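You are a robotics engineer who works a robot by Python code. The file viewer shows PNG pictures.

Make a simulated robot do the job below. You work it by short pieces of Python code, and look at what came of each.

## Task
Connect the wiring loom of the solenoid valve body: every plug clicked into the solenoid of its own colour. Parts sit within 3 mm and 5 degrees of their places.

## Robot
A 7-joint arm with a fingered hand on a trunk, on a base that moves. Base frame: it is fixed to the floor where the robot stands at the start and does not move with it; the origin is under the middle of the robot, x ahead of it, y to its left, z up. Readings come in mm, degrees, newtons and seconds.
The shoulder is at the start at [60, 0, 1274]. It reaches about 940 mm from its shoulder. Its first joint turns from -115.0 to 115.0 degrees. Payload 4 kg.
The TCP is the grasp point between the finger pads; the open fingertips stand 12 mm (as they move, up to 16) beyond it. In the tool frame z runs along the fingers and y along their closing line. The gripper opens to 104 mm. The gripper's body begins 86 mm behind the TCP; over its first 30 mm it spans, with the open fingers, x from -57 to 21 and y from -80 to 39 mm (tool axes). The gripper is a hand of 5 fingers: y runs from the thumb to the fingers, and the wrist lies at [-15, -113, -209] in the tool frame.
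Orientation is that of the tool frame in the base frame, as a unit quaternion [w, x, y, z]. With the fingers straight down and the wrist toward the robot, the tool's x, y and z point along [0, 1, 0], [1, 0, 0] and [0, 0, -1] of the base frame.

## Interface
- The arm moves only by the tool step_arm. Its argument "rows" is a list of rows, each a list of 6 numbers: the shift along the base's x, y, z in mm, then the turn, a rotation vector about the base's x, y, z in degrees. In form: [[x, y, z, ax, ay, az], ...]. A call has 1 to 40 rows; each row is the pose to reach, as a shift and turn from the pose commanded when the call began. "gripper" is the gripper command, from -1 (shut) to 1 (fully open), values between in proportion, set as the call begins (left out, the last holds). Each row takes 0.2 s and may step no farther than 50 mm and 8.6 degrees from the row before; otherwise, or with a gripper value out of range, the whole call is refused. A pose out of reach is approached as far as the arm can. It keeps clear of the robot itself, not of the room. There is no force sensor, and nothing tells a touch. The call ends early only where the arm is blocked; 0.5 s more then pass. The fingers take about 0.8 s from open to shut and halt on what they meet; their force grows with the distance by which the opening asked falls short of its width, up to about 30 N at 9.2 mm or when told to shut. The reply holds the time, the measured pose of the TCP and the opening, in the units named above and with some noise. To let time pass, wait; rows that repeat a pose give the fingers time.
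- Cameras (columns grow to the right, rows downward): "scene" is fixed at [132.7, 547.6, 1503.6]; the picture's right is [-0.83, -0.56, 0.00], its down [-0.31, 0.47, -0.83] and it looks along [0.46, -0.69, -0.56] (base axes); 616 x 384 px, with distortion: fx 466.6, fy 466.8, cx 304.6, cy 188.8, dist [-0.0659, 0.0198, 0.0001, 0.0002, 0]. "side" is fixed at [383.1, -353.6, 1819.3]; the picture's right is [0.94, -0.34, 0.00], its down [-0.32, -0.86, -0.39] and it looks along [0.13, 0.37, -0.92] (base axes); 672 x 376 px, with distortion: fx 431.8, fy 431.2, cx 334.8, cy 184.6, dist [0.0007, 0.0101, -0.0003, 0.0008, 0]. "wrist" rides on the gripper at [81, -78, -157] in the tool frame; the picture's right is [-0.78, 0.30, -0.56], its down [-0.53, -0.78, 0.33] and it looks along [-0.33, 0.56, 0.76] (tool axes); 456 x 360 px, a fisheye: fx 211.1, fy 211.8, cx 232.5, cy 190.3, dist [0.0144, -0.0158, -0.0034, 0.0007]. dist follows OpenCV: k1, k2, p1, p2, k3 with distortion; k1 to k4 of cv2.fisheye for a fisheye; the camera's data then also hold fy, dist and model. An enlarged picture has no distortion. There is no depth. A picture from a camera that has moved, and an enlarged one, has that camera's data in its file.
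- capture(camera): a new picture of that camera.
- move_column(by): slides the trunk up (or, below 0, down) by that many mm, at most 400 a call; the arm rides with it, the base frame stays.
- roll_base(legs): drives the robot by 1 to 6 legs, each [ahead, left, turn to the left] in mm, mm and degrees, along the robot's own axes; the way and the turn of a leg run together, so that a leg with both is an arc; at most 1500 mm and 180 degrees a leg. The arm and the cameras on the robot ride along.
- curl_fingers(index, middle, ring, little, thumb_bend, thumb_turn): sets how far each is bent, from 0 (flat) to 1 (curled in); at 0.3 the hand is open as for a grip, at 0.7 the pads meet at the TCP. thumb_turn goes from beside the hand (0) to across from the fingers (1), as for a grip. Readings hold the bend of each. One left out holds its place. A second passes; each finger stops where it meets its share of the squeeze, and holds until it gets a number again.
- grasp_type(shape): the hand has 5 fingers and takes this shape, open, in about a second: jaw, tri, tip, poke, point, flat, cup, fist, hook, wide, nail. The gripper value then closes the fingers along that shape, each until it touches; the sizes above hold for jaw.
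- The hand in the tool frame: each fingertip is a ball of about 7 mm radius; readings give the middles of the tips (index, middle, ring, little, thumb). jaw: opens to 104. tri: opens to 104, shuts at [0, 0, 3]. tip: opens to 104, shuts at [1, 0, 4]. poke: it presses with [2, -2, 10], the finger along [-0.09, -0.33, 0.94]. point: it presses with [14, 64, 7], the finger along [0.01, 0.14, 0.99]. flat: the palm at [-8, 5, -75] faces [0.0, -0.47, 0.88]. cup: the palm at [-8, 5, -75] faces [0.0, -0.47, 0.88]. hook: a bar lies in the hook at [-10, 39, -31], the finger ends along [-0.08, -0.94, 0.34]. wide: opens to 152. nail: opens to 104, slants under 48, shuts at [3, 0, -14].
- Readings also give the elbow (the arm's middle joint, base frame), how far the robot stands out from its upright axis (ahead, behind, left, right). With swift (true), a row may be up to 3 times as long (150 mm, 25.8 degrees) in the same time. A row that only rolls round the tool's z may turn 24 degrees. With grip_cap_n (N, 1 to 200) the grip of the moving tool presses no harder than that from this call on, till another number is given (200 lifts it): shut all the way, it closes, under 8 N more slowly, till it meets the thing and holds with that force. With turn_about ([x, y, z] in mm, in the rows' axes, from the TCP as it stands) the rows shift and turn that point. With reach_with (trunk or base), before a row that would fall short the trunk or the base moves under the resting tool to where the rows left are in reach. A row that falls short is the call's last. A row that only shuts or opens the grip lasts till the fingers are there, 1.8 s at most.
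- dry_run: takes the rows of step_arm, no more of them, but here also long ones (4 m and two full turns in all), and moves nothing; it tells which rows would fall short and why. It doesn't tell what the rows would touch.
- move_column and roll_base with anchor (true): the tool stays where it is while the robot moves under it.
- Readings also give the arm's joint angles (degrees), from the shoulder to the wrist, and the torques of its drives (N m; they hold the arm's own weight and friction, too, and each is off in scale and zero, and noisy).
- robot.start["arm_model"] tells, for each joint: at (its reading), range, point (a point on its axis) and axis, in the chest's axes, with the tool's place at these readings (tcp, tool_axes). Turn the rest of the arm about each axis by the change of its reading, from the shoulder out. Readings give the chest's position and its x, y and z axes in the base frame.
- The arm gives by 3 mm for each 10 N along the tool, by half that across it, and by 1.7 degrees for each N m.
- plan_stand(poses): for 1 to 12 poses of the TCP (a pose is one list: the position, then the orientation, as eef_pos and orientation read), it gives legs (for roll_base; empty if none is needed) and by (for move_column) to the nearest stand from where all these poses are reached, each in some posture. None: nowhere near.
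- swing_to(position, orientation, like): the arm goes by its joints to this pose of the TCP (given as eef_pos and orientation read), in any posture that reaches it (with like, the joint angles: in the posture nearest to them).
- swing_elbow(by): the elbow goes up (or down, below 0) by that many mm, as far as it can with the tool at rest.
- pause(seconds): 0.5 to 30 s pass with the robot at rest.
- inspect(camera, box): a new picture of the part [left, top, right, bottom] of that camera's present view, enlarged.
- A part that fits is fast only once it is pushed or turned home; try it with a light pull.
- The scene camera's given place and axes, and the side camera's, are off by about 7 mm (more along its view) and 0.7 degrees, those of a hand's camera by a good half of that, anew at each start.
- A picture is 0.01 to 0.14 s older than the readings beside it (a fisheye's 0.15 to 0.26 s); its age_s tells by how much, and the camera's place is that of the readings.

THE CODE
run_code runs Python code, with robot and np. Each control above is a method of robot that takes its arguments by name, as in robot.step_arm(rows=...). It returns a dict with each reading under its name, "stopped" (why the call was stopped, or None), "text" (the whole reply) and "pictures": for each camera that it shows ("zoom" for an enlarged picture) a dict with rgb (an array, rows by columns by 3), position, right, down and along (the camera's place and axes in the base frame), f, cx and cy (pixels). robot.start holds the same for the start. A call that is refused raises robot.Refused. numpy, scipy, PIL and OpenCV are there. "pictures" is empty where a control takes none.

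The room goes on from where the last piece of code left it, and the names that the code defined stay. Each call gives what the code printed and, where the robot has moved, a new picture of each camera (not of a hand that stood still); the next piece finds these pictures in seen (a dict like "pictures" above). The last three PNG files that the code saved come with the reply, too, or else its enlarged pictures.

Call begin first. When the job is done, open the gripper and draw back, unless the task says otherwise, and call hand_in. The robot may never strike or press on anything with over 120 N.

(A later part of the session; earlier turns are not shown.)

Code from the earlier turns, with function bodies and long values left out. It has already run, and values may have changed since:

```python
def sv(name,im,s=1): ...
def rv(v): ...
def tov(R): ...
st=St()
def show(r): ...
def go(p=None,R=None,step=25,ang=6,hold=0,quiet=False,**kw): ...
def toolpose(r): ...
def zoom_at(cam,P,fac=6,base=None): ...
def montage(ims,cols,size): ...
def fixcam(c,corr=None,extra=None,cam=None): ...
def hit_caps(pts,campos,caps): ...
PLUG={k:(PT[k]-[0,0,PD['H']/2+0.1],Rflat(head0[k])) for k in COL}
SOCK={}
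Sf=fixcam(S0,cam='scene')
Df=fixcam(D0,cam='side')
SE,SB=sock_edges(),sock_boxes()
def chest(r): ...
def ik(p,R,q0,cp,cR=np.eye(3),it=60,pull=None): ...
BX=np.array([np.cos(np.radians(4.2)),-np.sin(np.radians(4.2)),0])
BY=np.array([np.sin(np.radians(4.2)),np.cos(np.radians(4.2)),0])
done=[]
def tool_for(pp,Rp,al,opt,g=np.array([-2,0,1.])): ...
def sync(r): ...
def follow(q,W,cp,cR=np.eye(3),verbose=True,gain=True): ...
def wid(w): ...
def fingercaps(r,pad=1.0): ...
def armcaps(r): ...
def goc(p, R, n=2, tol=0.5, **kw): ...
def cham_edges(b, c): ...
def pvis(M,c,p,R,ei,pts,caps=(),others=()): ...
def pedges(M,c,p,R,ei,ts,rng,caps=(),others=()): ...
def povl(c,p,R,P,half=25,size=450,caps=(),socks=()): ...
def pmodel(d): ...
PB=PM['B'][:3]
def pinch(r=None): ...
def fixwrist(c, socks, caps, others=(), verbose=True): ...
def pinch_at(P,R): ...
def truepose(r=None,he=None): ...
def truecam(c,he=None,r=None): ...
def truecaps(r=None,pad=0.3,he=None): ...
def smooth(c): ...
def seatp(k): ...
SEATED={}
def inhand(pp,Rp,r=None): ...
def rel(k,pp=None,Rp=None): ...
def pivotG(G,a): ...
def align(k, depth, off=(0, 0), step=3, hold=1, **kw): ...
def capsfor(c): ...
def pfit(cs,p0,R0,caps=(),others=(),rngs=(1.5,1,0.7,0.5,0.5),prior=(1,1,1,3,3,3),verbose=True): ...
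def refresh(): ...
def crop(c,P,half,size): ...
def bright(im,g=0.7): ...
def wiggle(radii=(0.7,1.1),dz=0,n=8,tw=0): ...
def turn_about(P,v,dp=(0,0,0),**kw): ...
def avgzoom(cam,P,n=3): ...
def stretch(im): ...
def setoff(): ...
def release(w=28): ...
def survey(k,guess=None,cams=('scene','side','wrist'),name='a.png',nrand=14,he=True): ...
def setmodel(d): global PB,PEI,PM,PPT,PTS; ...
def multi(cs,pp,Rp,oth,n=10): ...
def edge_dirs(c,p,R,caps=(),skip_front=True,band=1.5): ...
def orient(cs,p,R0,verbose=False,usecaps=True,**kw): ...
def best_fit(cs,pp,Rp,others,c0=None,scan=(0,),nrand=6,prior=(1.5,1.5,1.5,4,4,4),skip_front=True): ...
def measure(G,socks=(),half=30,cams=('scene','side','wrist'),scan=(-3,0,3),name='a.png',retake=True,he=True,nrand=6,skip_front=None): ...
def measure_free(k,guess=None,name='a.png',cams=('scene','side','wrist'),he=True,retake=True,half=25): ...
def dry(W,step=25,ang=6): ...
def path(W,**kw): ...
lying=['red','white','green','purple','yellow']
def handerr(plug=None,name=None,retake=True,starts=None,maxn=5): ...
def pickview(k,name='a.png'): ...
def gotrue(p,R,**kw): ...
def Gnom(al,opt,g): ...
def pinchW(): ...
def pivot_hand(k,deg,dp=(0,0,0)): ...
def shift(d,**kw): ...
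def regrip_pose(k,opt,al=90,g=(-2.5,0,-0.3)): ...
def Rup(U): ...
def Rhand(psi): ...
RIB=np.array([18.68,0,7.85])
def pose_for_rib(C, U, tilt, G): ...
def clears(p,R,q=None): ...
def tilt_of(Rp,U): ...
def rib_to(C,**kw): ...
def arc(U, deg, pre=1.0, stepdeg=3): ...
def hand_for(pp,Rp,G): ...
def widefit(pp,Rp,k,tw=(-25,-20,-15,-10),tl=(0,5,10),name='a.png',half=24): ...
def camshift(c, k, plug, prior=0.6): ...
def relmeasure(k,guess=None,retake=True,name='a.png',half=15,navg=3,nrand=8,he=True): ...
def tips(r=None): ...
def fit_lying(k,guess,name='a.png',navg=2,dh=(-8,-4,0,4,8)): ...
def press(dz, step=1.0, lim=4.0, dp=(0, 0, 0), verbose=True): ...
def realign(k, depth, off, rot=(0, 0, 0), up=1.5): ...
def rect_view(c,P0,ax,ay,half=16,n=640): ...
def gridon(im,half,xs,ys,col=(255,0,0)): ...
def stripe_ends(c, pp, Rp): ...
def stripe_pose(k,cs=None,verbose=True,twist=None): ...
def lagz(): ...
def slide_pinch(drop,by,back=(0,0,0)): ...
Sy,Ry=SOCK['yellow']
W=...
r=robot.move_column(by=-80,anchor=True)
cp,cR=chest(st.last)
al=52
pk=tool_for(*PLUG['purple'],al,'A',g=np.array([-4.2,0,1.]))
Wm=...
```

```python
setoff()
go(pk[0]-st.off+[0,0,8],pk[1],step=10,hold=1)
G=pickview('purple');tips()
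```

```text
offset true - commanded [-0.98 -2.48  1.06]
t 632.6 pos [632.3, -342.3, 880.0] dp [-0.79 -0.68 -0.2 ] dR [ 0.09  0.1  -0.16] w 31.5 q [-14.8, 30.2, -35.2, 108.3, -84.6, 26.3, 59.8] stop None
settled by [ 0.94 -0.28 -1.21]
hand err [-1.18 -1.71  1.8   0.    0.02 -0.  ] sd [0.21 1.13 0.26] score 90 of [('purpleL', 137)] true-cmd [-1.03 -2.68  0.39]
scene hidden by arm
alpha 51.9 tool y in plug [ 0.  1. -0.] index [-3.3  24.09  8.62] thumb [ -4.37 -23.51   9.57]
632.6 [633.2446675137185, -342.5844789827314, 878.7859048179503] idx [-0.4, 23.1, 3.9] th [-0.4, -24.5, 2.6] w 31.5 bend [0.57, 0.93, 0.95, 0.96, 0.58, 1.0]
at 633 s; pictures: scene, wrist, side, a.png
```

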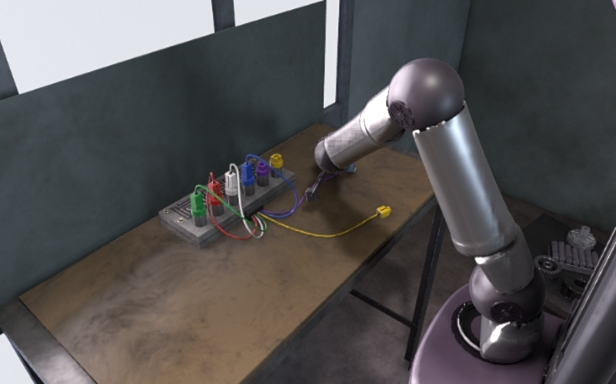

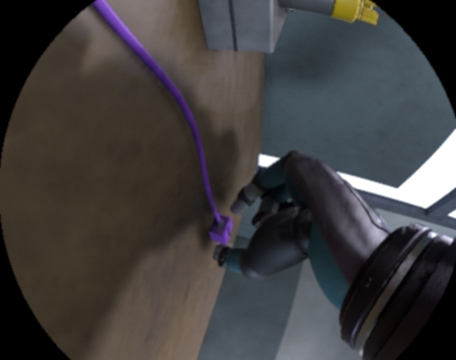

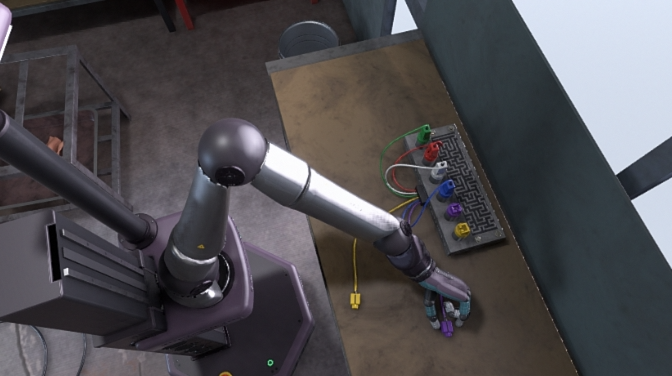

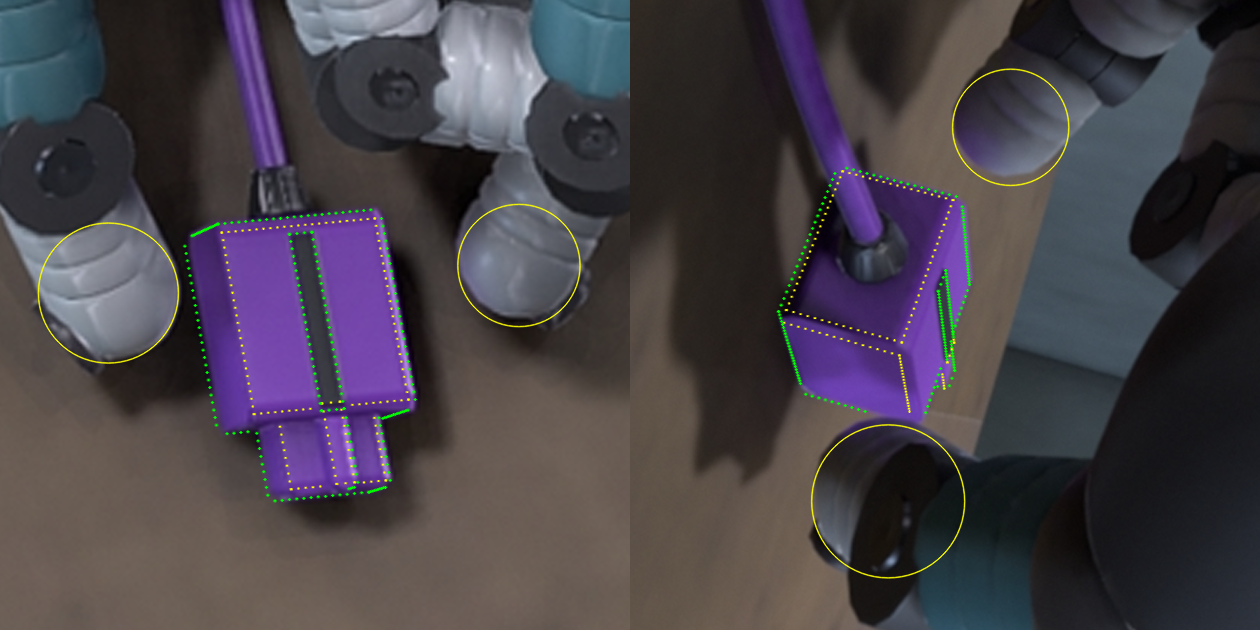

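```python
go(st.p+[0,0,-7.3],step=2,hold=2);tips()
go(gripper=-1,grip_cap_n=5,hold=4,quiet=True);tips()
go(gripper=-1,grip_cap_n=9,hold=3,quiet=True);tips()
refresh();st.he=np.r_[st.p+st.off-toolpose(st.last)[0],0,0,0]
G=inhand(*PLUG['purple'])
lying.remove('purple')
go(st.p+[0,0,12],step=3,hold=1);tips()
st.he=np.r_[st.p+st.off-toolpose(st.last)[0],0,0,0]
G=measure(G,half=30,he=False,scan=(-6,-3,0,3,6));tips()
```

```text
t 633.9 pos [632.9, -342.7, 873.0] dp [-0.19 -1.08  0.1 ] dR [ 0.09  0.1  -0.16] w 31.5 q [-14.9, 31.1, -35.4, 108.5, -86.0, 25.9, 61.9] stop None
633.9 [632.9, -342.7, 873.0] idx [-0.4, 23.1, 3.9] th [-0.4, -24.5, 2.6] w 31.5 bend [0.57, 0.93, 0.95, 0.96, 0.58, 1.0]
636.0 [632.9, -342.8, 872.9] idx [-0.3, 15.0, 4.0] th [-0.1, -15.0, 2.4] w 16.3 bend [0.64, 0.99, 1.0, 1.0, 0.64, 1.0]
636.9 [632.9, -342.8, 872.9] idx [0.5, 13.7, 3.4] th [-0.1, -15.0, 2.4] w 16.4 bend [0.64, 1.0, 1.0, 1.0, 0.64, 1.0]
settled by [-1.61  0.85 -0.66]
alpha 51.8 tool y in plug [ 0.  1. -0.] index [-4.47 14.69  1.6 ] thumb [ -4.93 -14.01   2.81]
t 638.1 pos [633.0, -341.9, 884.0] dp [-0.09 -0.28 -0.9 ] dR [ 0.09  0.1  -0.16] w 16.5 q [-14.6, 29.5, -35.0, 108.0, -83.4, 26.6, 58.1] stop None
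638.1 [633.0, -341.9, 884.0] idx [0.5, 13.7, 3.4] th [-0.1, -15.0, 2.4] w 16.5 bend [0.64, 1.0, 1.0, 1.0, 0.64, 1.0]
settled by [-0.35 -0.61  0.54]
scene hidden by arm
edge score 252 -> 248 [236, 80] dir-fit change [-1.03  1.85  0.15] sd [0.48 2.53 0.51] rms 0.36
alpha 53.4 tool y in plug [-0.01  1.    0.02] index [-3.13 13.24 -0.02] thumb [ -3.33 -15.47   0.62]
638.1 [632.6516371576383, -342.5086519785303, 884.5355581241985] idx [0.5, 13.7, 3.4] th [-0.1, -15.0, 2.4] w 16.5 bend [0.64, 1.0, 1.0, 1.0, 0.64, 1.0]
at 638 s; pictures: scene, wrist, side, a.png
```

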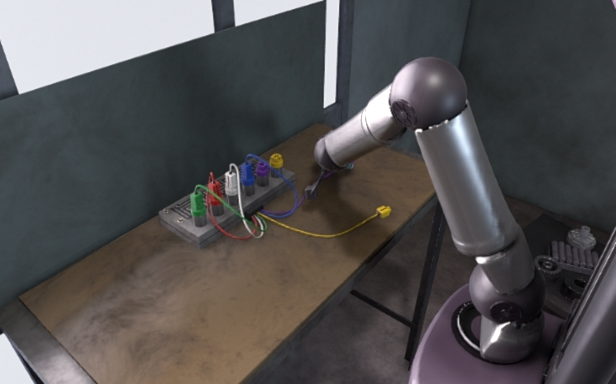

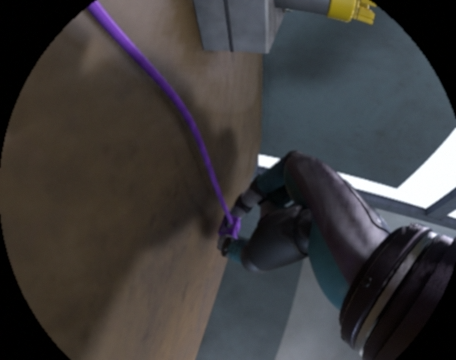

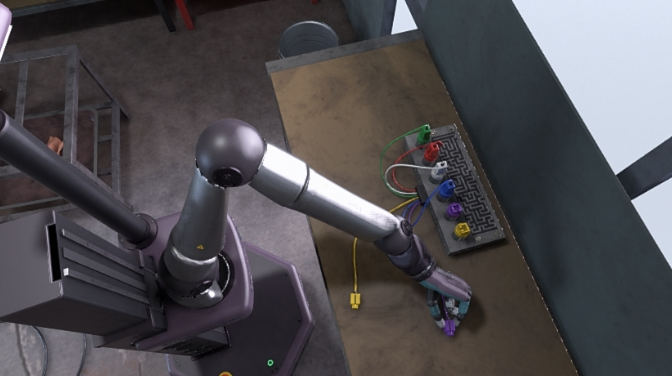

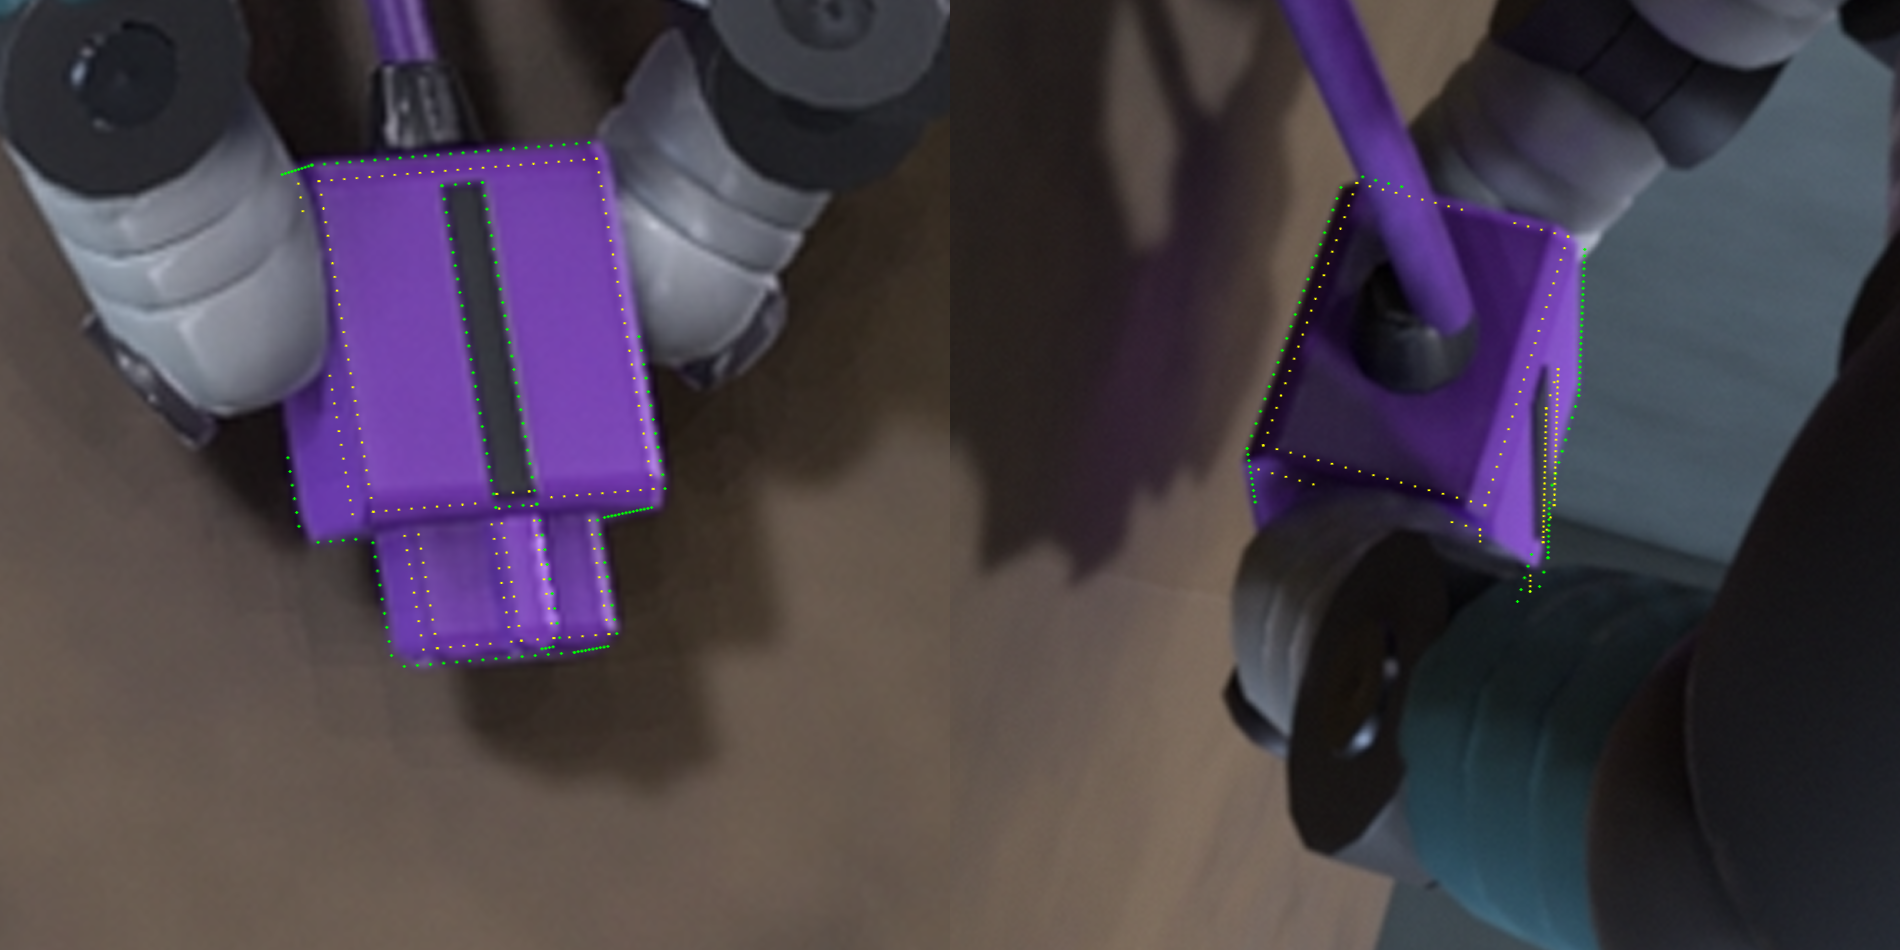

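```python
k='purple';U=-BY
Cw=Sy+BY*9.54+np.array([0,0,-3.2])
pv=pose_for_rib(Cw,U,38,G)
Rmid=rv(tov(pv[1]@st.R.T)*0.6)@st.R
W=[(st.p+np.array([0,10,45.]),st.R),(np.array([665,-275,985.]),Rmid),(np.array([700,-220,1010.]),pv[1])]
follow(np.array(st.last['joint angles']),[(st.p,st.R)]+W,cp,cR)
path(W,step=14,ang=4);tips()
c=avgzoom('scene',np.array([680,-150,940.]),1)
```

```text
[ 633. -332.  930.] [-10.  22. -26. 106. -78.  33.  47.] clear (30.9, 'table', 5) margin 40 maxstep 3
[ 665. -275.  985.] [ 18.  13.   0.  94. -20.  34.  -4.] clear (72.1, 'table', 5) margin 31 maxstep 8
[ 700. -220. 1010.] [ 28.  16.   9.  85.   8.  41. -20.] clear (65.9, 'yellow', 5) margin 31 maxstep 8
t 639.5 pos [632.6, -331.7, 928.8] dp [-0.49 -0.08 -1.1 ] dR [ 0.09  0.1  -0.16] w 16.4 q [-14.8, 23.0, -32.7, 106.4, -74.7, 31.3, 45.1] stop None
t 641.8 pos [664.6, -275.0, 985.3] dp [-0.4  0.   0.3] dR [-0.09  0.21 -0.1 ] w 16.3 q [9.9, 13.3, -9.6, 94.3, -16.0, 33.3, -6.9] stop None
t 644.0 pos [700.1, -221.8, 1008.8] dp [ 0.1 -1.8 -1.2] dR [ 0.1  -0.27  0.15] w 16.3 q [20.8, 15.9, 0.4, 85.6, 13.2, 42.0, -23.2] stop None
644.0 [700.1, -221.8, 1008.8] idx [0.5, 13.7, 3.4] th [0.3, -15.4, 3.0] w 16.3 bend [0.64, 1.0, 1.0, 1.0, 0.64, 1.0]
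at 644 s; pictures: scene, wrist, side, 2002_zoom.png
```

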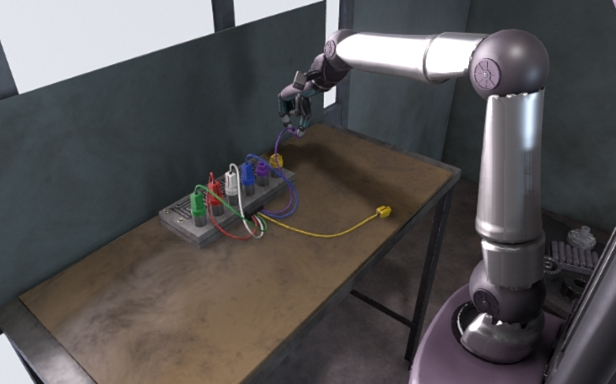

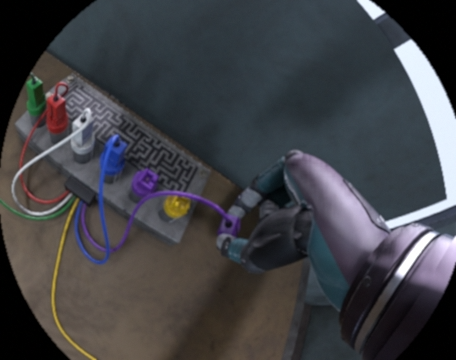

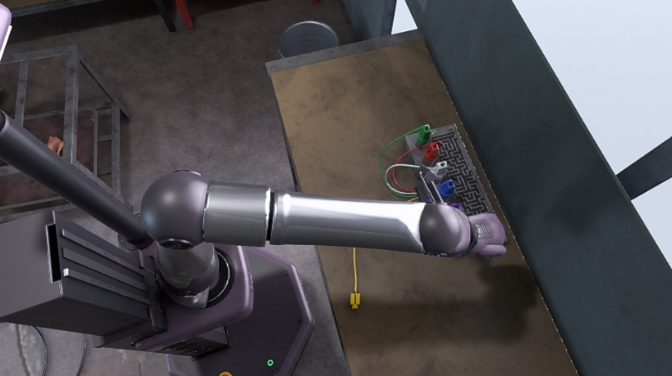

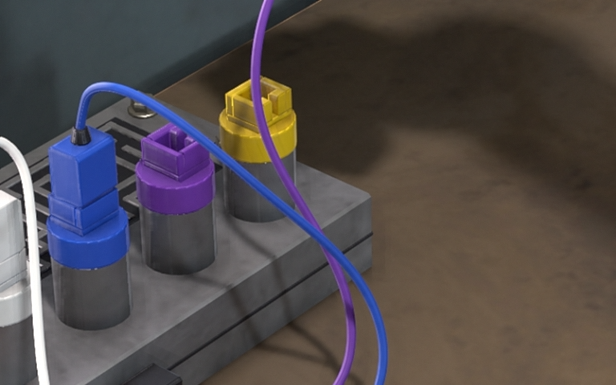

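```python
st.off=np.array([0.5,-2.5,0.3])
W=[(pv[0]-st.off-U*3+np.array([0,0,32.]),pv[1]),(pv[0]-st.off-U*3+np.array([0,0,14.]),pv[1])]
path(W,step=10,ang=4)
G=measure(G,socks=('yellow','purple'),half=34)
print(G);tips()
pp,Rp=st.plug;print('rib-Cw in (BX,BY,z)',np.c_[BX,BY,[0,0,1]].T@(pp+Rp@RIB-Cw),tilt_of)
```

```text
t 646.1 pos [731.2, -149.1, 993.9] dp [-0.24  0.32 -0.73] dR [ 0.19 -0.19  0.31] w 16.3 q [10.3, 18.2, -0.5, 85.1, 4.9, 38.7, -9.4] stop None
t 647.1 pos [730.2, -150.7, 975.6] dp [-1.24 -1.28 -1.03] dR [ 0.19 -0.19  0.31] w 16.3 q [10.4, 18.8, -0.3, 87.3, 5.1, 35.9, -9.8] stop None
settled by [-0.79  0.82  2.06]
hand err [ 1.42 -0.93  0.42  0.03 -0.   -0.05] sd [0.17 0.11 0.25] score 170 of [('purpleS', 101), ('blueP', 45), ('whiteP', 42), ('redP', 87)] true-cmd [-0.61 -1.4   1.44]
edge score 126 -> 122 [74, 28, 65] dir-fit change [ 0.7  -0.86  0.49] sd [0.44 2.57 1.9 ] rms 0.29
alpha 53.1 tool y in plug [-0.02  1.   -0.  ] index [-4.61 13.5   0.55] thumb [ -4.34 -15.6    1.02]
nose tip in socket frame (depth, w, u) [ -5.44 -19.47   1.45] turn about (n,w,u) [-85.3  -29.58  29.79]
(array([-1.67,  0.13,  7.26]), array([[-0.6 , -0.01, -0.8 ],
       [-0.02,  1.  , -0.  ],
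       [ 0.8 ,  0.01, -0.6 ]]))
647.1 [729.4139026909728, -149.87937382970108, 977.6555613030188] idx [0.5, 13.7, 3.4] th [0.3, -15.4, 3.0] w 16.3 bend [0.64, 1.0, 1.0, 1.0, 0.64, 1.0]
rib-Cw in (BX,BY,z) [-1.62  3.82 13.57] <function tilt_of at 0x7fcb3feddc60>
at 647 s; pictures: scene, wrist, side, a.png
```

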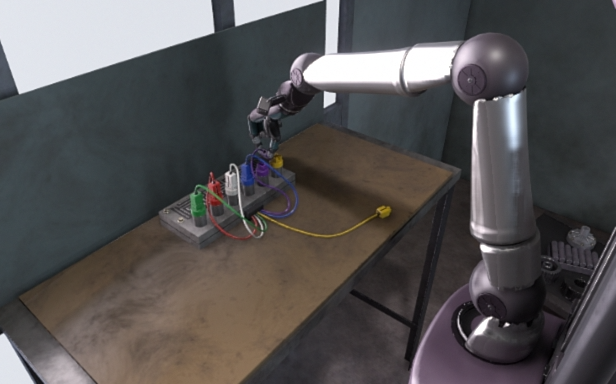

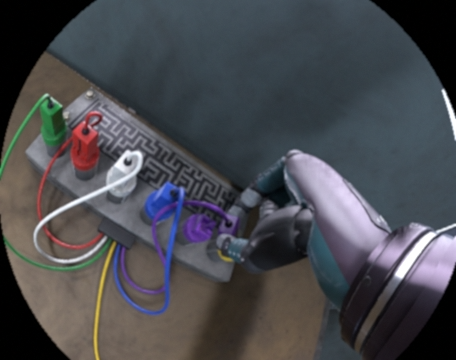

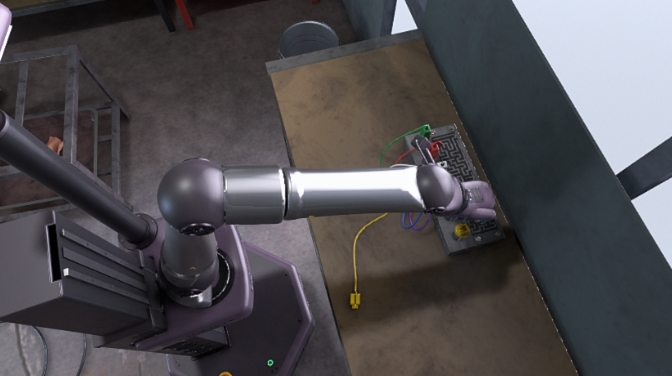

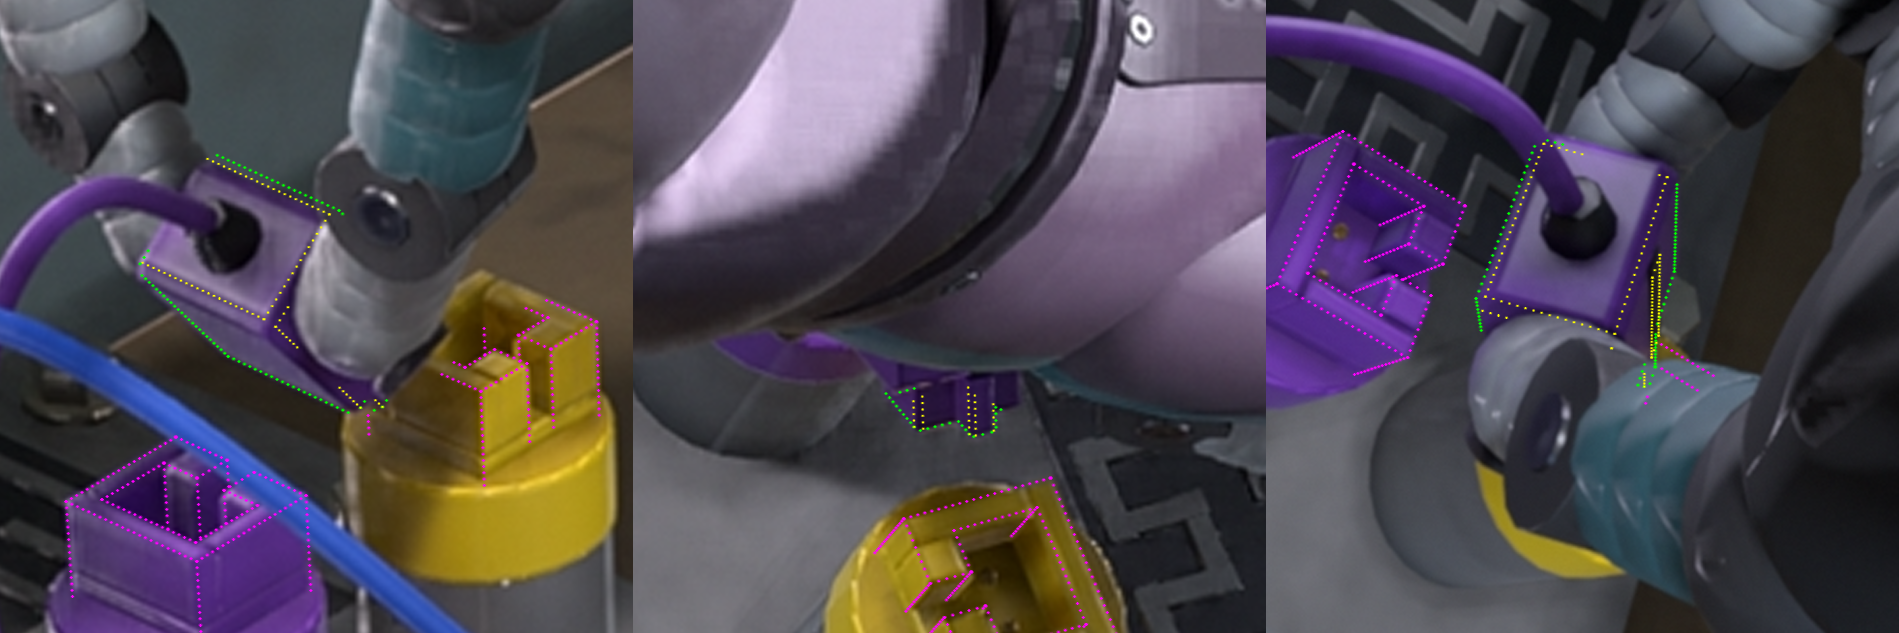

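```python
G2=measure(G,socks=('purple','yellow'),half=26,retake=False,he=False,scan=(-9,-6,-3,0,3,6,9),nrand=20)
pp,Rp=st.plug;print('rib-Cw in (BX,BY,z)',np.c_[BX,BY,[0,0,1]].T@(pp+Rp@RIB-Cw),RIB)
```

```text
edge score 127 -> 128 [75, 31, 66] dir-fit change [ 0.49 -0.32  0.3 ] sd [0.43 4.25 1.88] rms 0.32
alpha 53.5 tool y in plug [-0.02  1.   -0.  ] index [-4.75 13.37  0.52] thumb [ -4.44 -15.73   0.99]
nose tip in socket frame (depth, w, u) [-5.28 -1.44 27.55] turn about (n,w,u) [  1.11 -37.68   0.06]
rib-Cw in (BX,BY,z) [-1.52  3.8  13.37] [18.68  0.    7.85]
at 647 s; pictures: a.png
```

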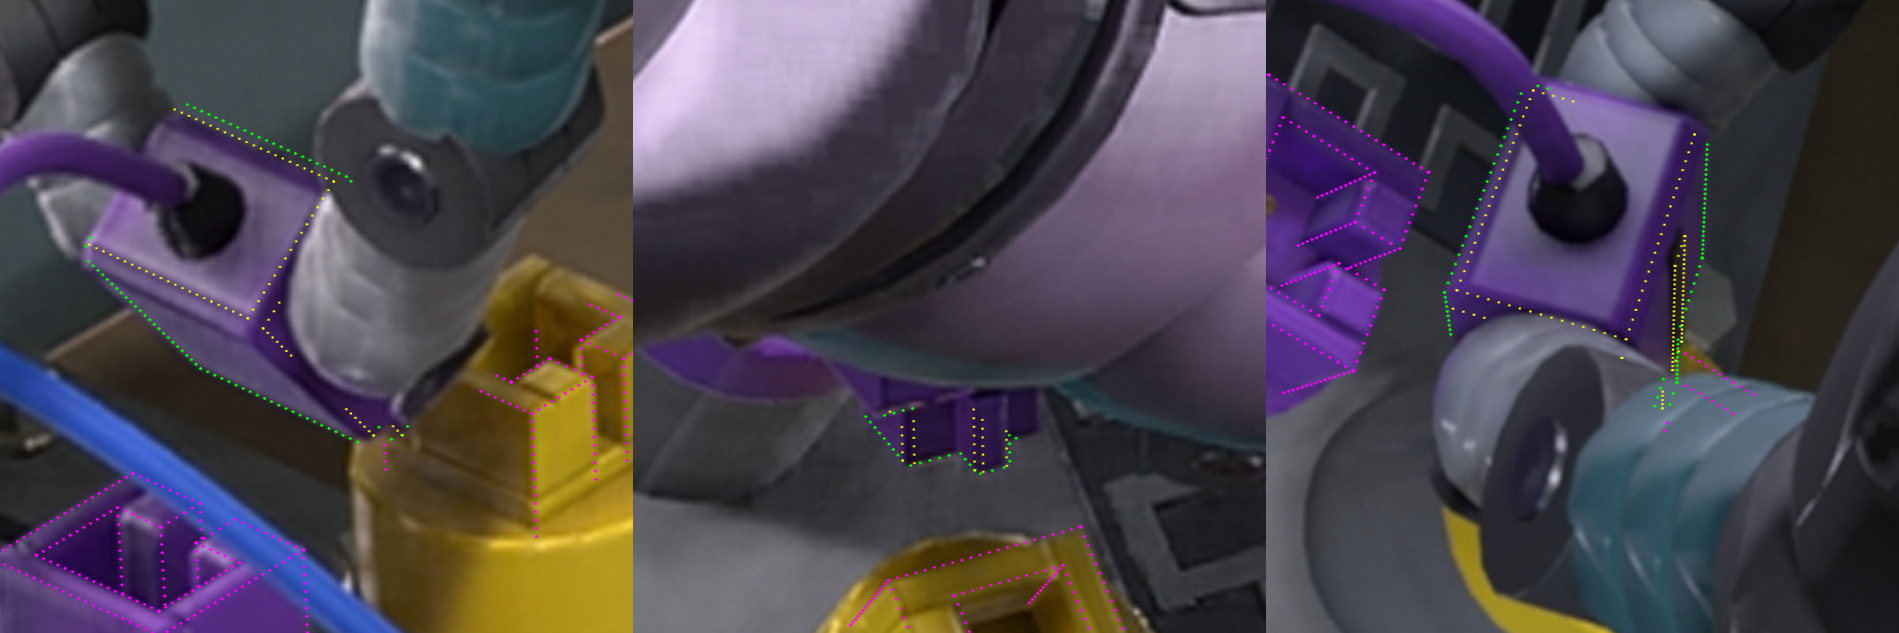

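```python
G=G2;setoff()
rib_to(Cw-U*2.8+[0,0,3],step=4,quiet=True)
rib_to(Cw-U*2.8,step=2,hold=1)
shift(U*2.5,step=1.5,hold=1)
arc(U,20,pre=1.3);tips()
Gg=pivotG(G,19)
G=measure(Gg,socks=('purple','yellow'),half=28,scan=(-16,-8,-4,0,4,8),nrand=10)
pp,Rp=st.plug;print('rib-Cw in (BX,BY,z)',np.c_[BX,BY,[0,0,1]].T@(pp+Rp@RIB-Cw));tips()
```

```text
offset true - commanded [-0.61 -1.4   1.44]
rib move [  1.44  -1.11 -10.37]
rib move [ 0.  0. -3.]
t 648.9 pos [733.0, -150.3, 963.4] dp [0.11 0.23 0.14] dR [ 0.11 -0.11  0.15] w 16.5 q [10.5, 19.8, -0.2, 88.3, 5.3, 33.9, -10.0] stop None
t 649.7 pos [733.1, -152.1, 962.9] dp [ 0.4   0.92 -0.36] dR [ 0.11 -0.11  0.15] w 16.6 q [11.0, 19.8, -0.1, 88.2, 5.6, 33.9, -10.5] stop None
t 651.7 pos [731.0, -158.3, 970.2] dp [-1.18  1.78  0.58] dR [ 0.19 -0.19  0.31] w 17.3 q [11.9, 19.7, 0.1, 87.3, 6.3, 35.1, -11.6] stop None
arc shift [-0.52 -7.06  6.36]
651.7 [731.0, -158.3, 970.2] idx [0.5, 13.7, 3.4] th [1.4, -15.5, 2.1] w 17.3 bend [0.64, 1.0, 1.0, 1.0, 0.64, 1.0]
settled by [ 1.76  0.01 -0.3 ]
hand err [-0.39 -1.11 -0.4   0.02 -0.    0.01] sd [0.17 0.1  0.27] score 176 of [('purpleS', 97), ('blueP', 49), ('whiteP', 42), ('redP', 83)] true-cmd [ 0.18  0.68 -0.12]
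edge score 119 -> 104 [81, 0, 64] dir-fit change [ 0.62 -1.96  5.87] sd [0.48 1.56 1.82] rms 0.39
alpha 62.5 tool y in plug [0.02 1.   0.01] index [-3.6  12.7   0.98] thumb [ -5.83 -16.45   0.47]
nose tip in socket frame (depth, w, u) [ 4.8   2.3  32.29] turn about (n,w,u) [ -0.45 -28.59   2.05]
rib-Cw in (BX,BY,z) [ 2.35 -1.63  2.26]
651.7 [732.7558677542927, -158.29088711697898, 969.9037911011267] idx [0.5, 13.7, 3.4] th [1.4, -15.5, 2.1] w 17.3 bend [0.64, 1.0, 1.0, 1.0, 0.64, 1.0]
at 652 s; pictures: scene, wrist, side, a.png
```

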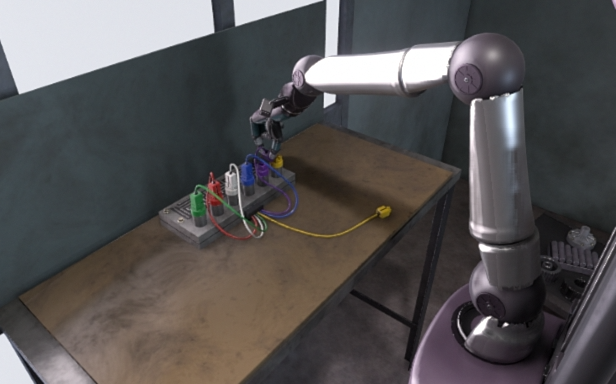

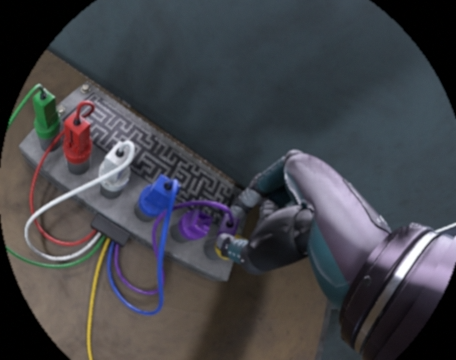

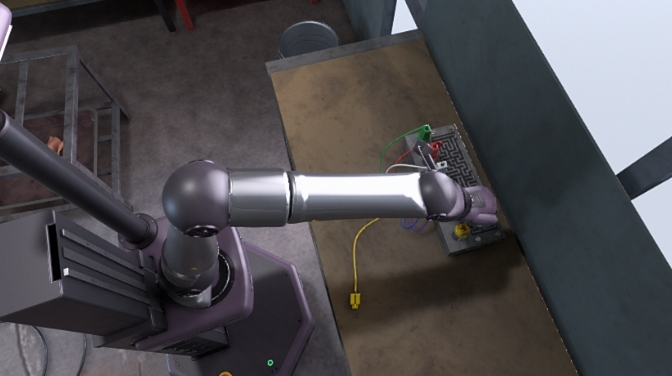

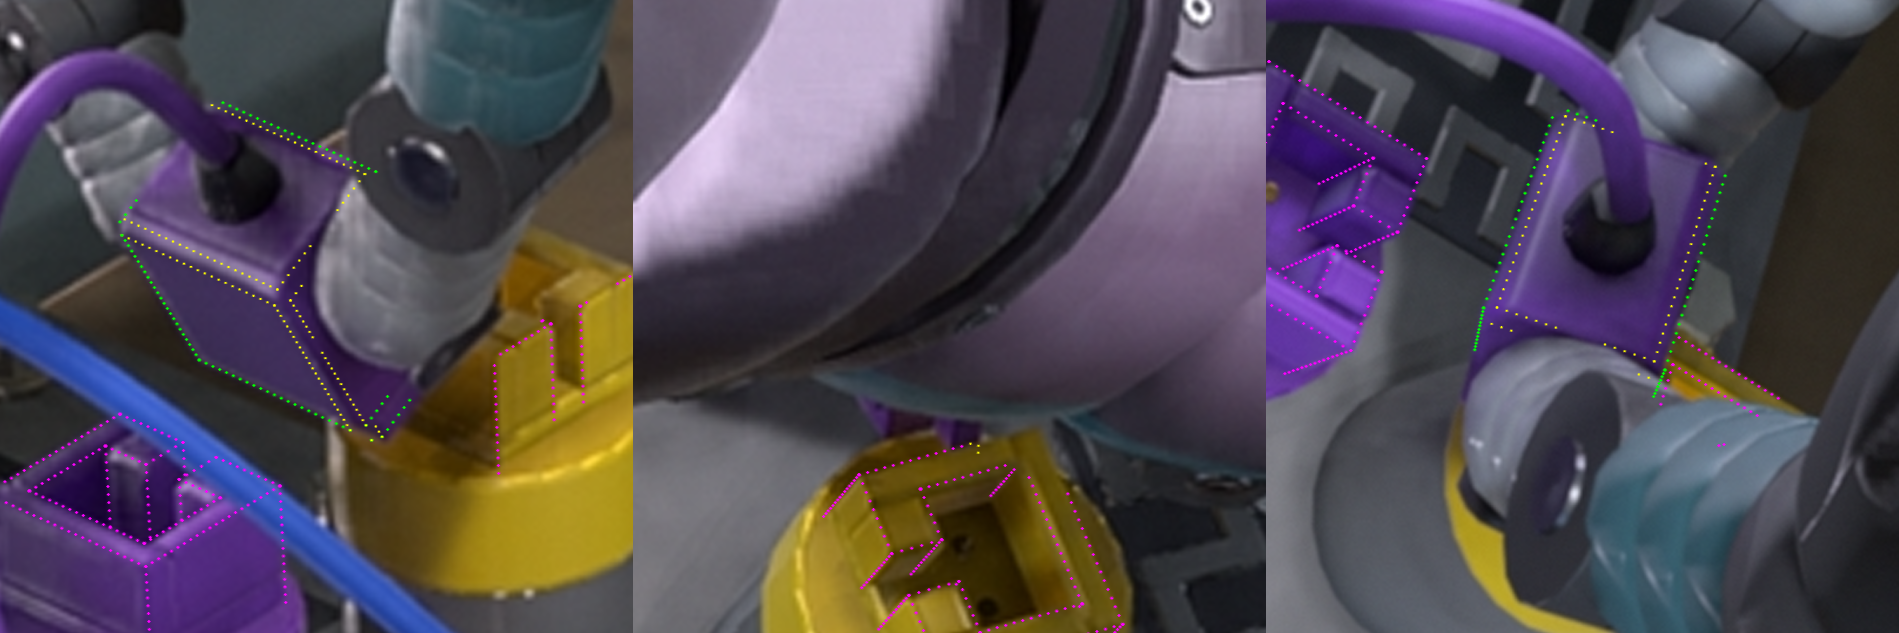

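```python
def lookavg(P,cams=('scene','side','wrist'),n=4,r=None):
    r=r or st.last;out=[]
    for cam in cams:
        if cam!='wrist' and hit_caps(np.array([P],float),(Sf if cam=='scene' else Df)['position'],armcaps(r))[0]: print(cam,'hidden by arm');continue
        base=fixcam(robot.capture(camera='wrist')['pictures']['wrist'],cam='wrist') if cam=='wrist' else (Sf if cam=='scene' else Df)
        zs=[zoom_at(cam,P,5 if cam=='wrist' else 6,base) for i in range(n)]
        if zs[0] is None: continue
        z=dict(zs[0]);im=np.mean([q['rgb'] for q in zs],0)
        z['rgb']=np.clip(255*(im/200.)**0.75,0,255).astype(np.uint8);out.append(smooth(fixcam(z)))
    return out
def tiltscan(C,U,tilts,others,name='a.png',socks=(),half=26,prior=(1.0,1.0,1.0,1.5,1.5,1.5)):
    cs=[truecam(c) for c in st.cs];res=[]
    P=pinchW();Ru=Rup(U)
    for t in tilts:
        Rp=rv(-Ru[:,1]*t)@Ru
        for g in ((-4.5,0,0.7),(-3,0,1.5),(-3.5,0,-0.3)):
            o=pfit(cs,P-Rp@np.array(g),Rp,(),others,(1.6,1.0,0.7,0.5),prior);res.append(o)
    res.sort(key=lambda o:-o[2])
    for o in res[:6]:
        print('score %.0f'%o[2],o[4],'turn',tov(Ru.T@o[1]),'rib-C',np.c_[BX,BY,[0,0,1]].T@(o[0]+o[1]@RIB-C),'pinch',o[1].T@(P-o[0]))
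    pp,Rp=res[0][:2];st.plug=(pp,Rp);n=1900//max(2,len(cs))
    sv(name,montage([povl(c,pp,Rp,pp+Rp@[4,0,0],half,n,capsfor(c),socks) for c in cs]+[crop(c,pp+Rp@[4,0,0],half,n) for c in cs],len(cs),n))
    return inhand(pp,Rp)
st.cs=lookavg(st.plug[0]+st.plug[1]@[4,0,0])
oth=[(*SOCK[j],SB) for j in ('purple','yellow')]+[(*SEATED[j],PB[:1]) for j in done]
G=tiltscan(Cw,U,range(14,38,3),oth,socks=('purple','yellow'))
```

```text
score 117 [102, 1, 64] turn [  0.05 -26.28  -0.44] rib-C [ 0.21 -0.41  2.37] pinch [-3.69 -0.27  0.84]
score 116 [103, 0, 63] turn [ -0.01 -26.27  -0.49] rib-C [ 0.31 -0.51  2.18] pinch [-3.9  -0.38  0.83]
score 116 [102, 63] turn [ -0.15 -26.12  -0.45] rib-C [ 0.19 -0.24  2.41] pinch [-3.56 -0.22  0.92]
score 114 [103, 0, 63] turn [ -0.06 -27.28  -0.55] rib-C [ 0.35 -0.9   2.44] pinch [-3.96 -0.43  0.77]
score 113 [113, 1, 68] turn [  0.14 -25.23  -0.53] rib-C [ 0.33 -0.27  1.69] pinch [-4.11 -0.44  0.85]
score 113 [112, 0, 64] turn [  0.31 -25.46  -0.48] rib-C [ 0.05 -0.03  2.14] pinch [-3.63 -0.17  0.97]
alpha 64.8 tool y in plug [-0.02  1.    0.01] index [-3.22 13.84  1.12] thumb [ -4.13 -15.38   0.56]
at 652 s; pictures: a.png
```

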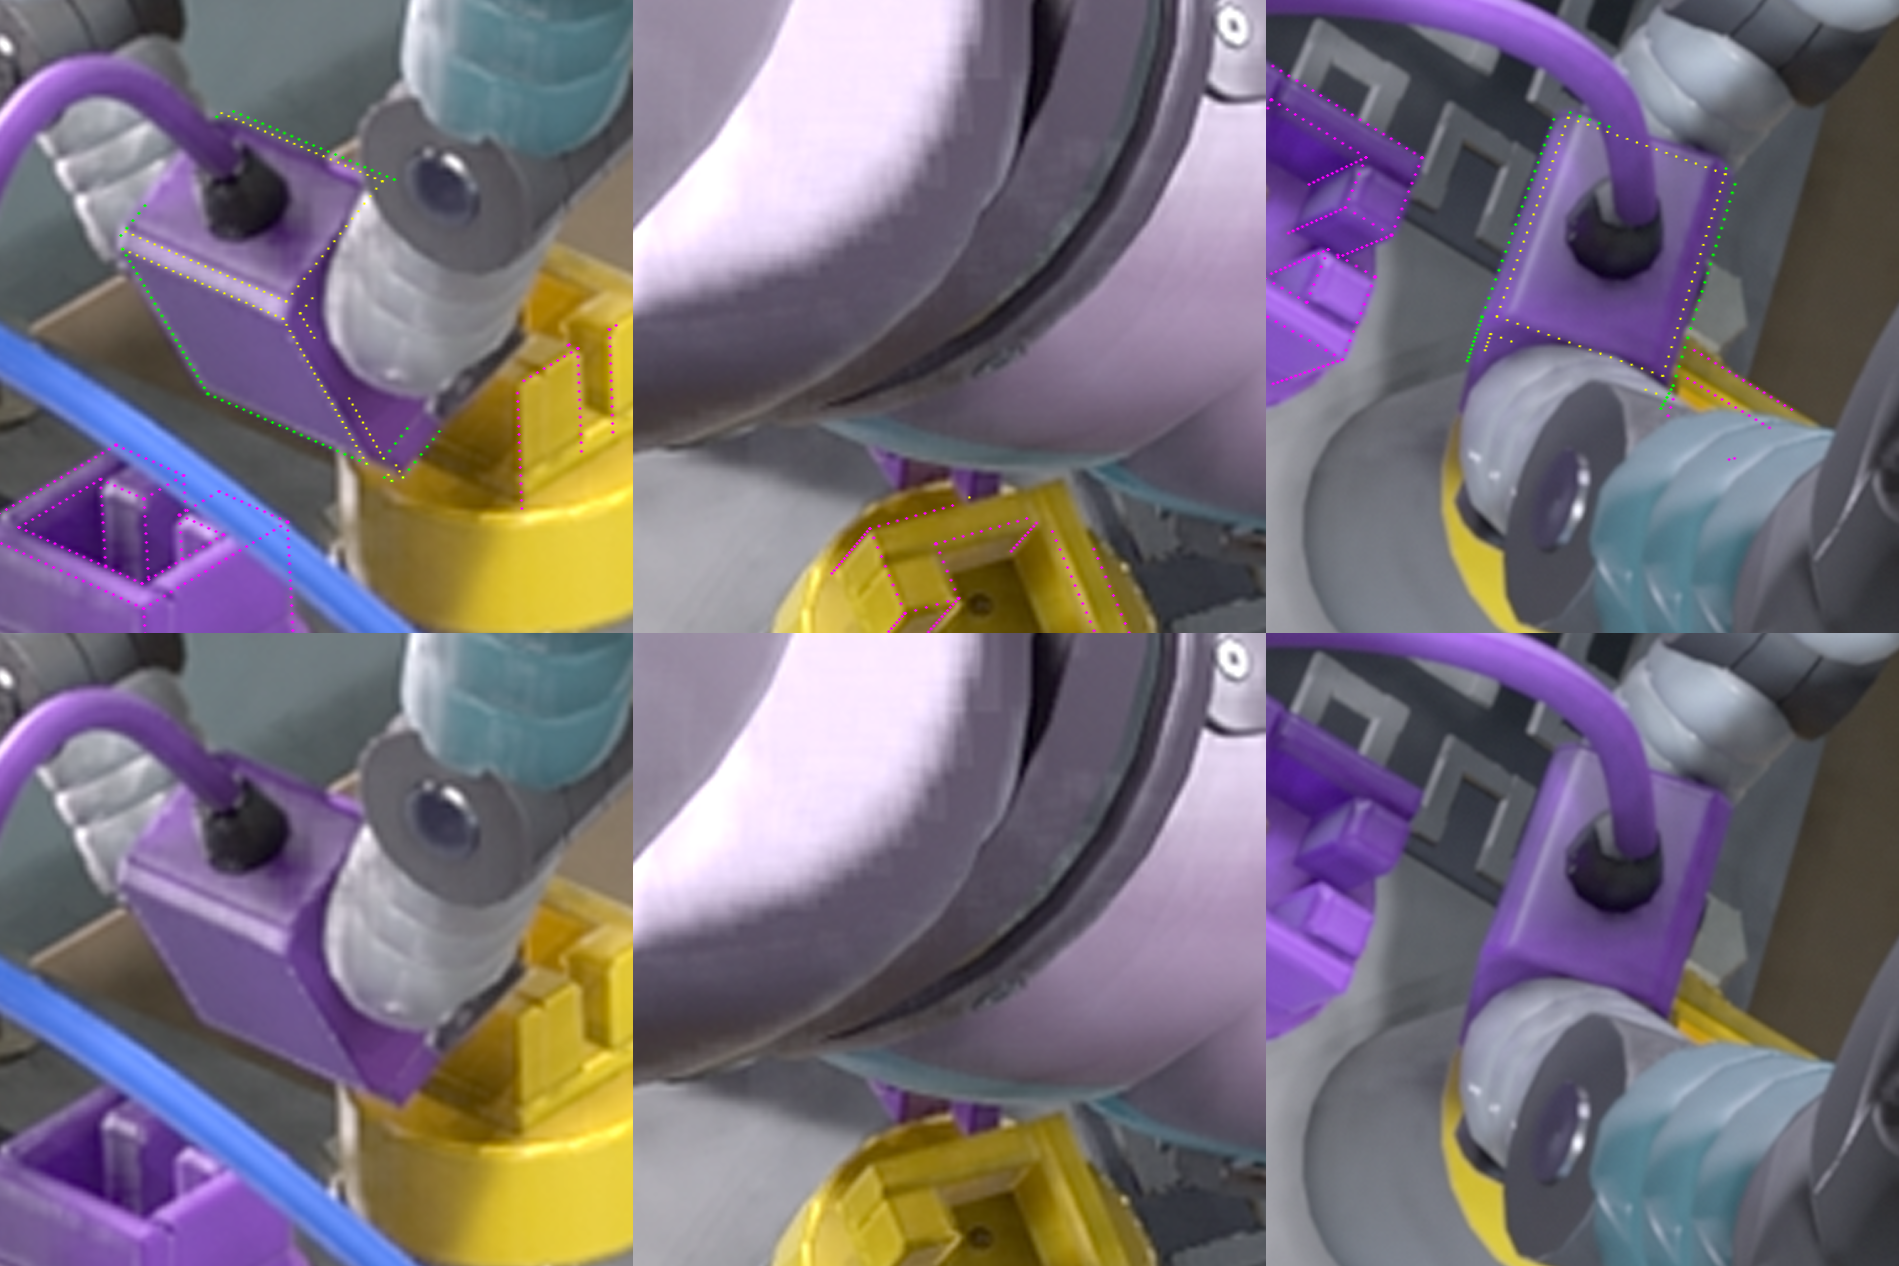

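```python
shift(-U*1.5,step=1.5,hold=1,quiet=True)
shift(np.array([0,0,-3.3]),step=1.5,hold=1,quiet=True)
shift(U*1.5,step=1.5,hold=1)
arc(U,25,pre=0.5);tips()
refresh();P=pinchW();st.cs=lookavg(P+[0,0,-8]);handerr(None)
G=tiltscan(Cw,U,range(-4,14,2),oth,socks=('purple','yellow'));tips()
```

```text
t 653.7 pos [732.5, -159.4, 966.1] dp [ 0.32  0.68 -0.22] dR [ 0.19 -0.19  0.31] w 17.4 q [11.9, 19.9, 0.2, 87.7, 6.3, 34.6, -11.6] stop None
t 656.1 pos [731.8, -167.3, 970.8] dp [ 0.26  1.62 -0.35] dR [ 0.35 -0.2   0.31] w 17.4 q [13.3, 19.9, 0.5, 86.9, 7.2, 35.5, -13.3] stop None
arc shift [-0.65 -8.84  4.82]
656.1 [731.8, -167.3, 970.8] idx [0.5, 13.7, 3.4] th [1.4, -15.5, 2.1] w 17.4 bend [0.64, 1.0, 1.0, 1.0, 0.64, 1.0]
settled by [-1.23 -0.24  0.04]
hand err [ 1.12 -1.05 -0.07 -0.04  0.01 -0.05] sd [0.19 0.1  0.3 ] score 168 of [('purpleS', 89), ('blueP', 47), ('whiteP', 45), ('redP', 91)] true-cmd [ 0.15  0.33 -0.38]
score 150 [113, 104] turn [-0.54 -5.23  0.61] rib-C [ 1.04 -0.78 -0.09] pinch [-2.59 -0.65  2.42]
score 146 [113, 102] turn [-0.6  -5.89  0.82] rib-C [ 1.15 -0.98  0.02] pinch [-2.57 -0.67  2.46]
score 146 [112, 100] turn [-0.52 -4.66  0.37] rib-C [ 0.93 -0.61 -0.2 ] pinch [-2.63 -0.63  2.39]
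score 142 [112, 92] turn [-0.47 -4.04  0.09] rib-C [ 0.91 -0.51 -0.41] pinch [-2.77 -0.72  2.27]
score 140 [108, 102] turn [-0.6  -6.54  1.03] rib-C [ 1.27 -1.19  0.1 ] pinch [-2.58 -0.72  2.47]
score 132 [108, 99] turn [-0.47 -3.1   0.06] rib-C [ 1.12 -0.46 -0.77] pinch [-3.04 -0.94  1.99]
alpha 85.9 tool y in plug [-0.01  1.    0.01] index [-2.02 13.45  3.03] thumb [ -3.16 -15.74   1.8 ]
656.1 [730.5715977288556, -167.5424129497739, 970.8380964086045] idx [0.5, 13.7, 3.4] th [1.4, -15.5, 2.1] w 17.4 bend [0.64, 1.0, 1.0, 1.0, 0.64, 1.0]
at 656 s; pictures: scene, wrist, side, a.png
```

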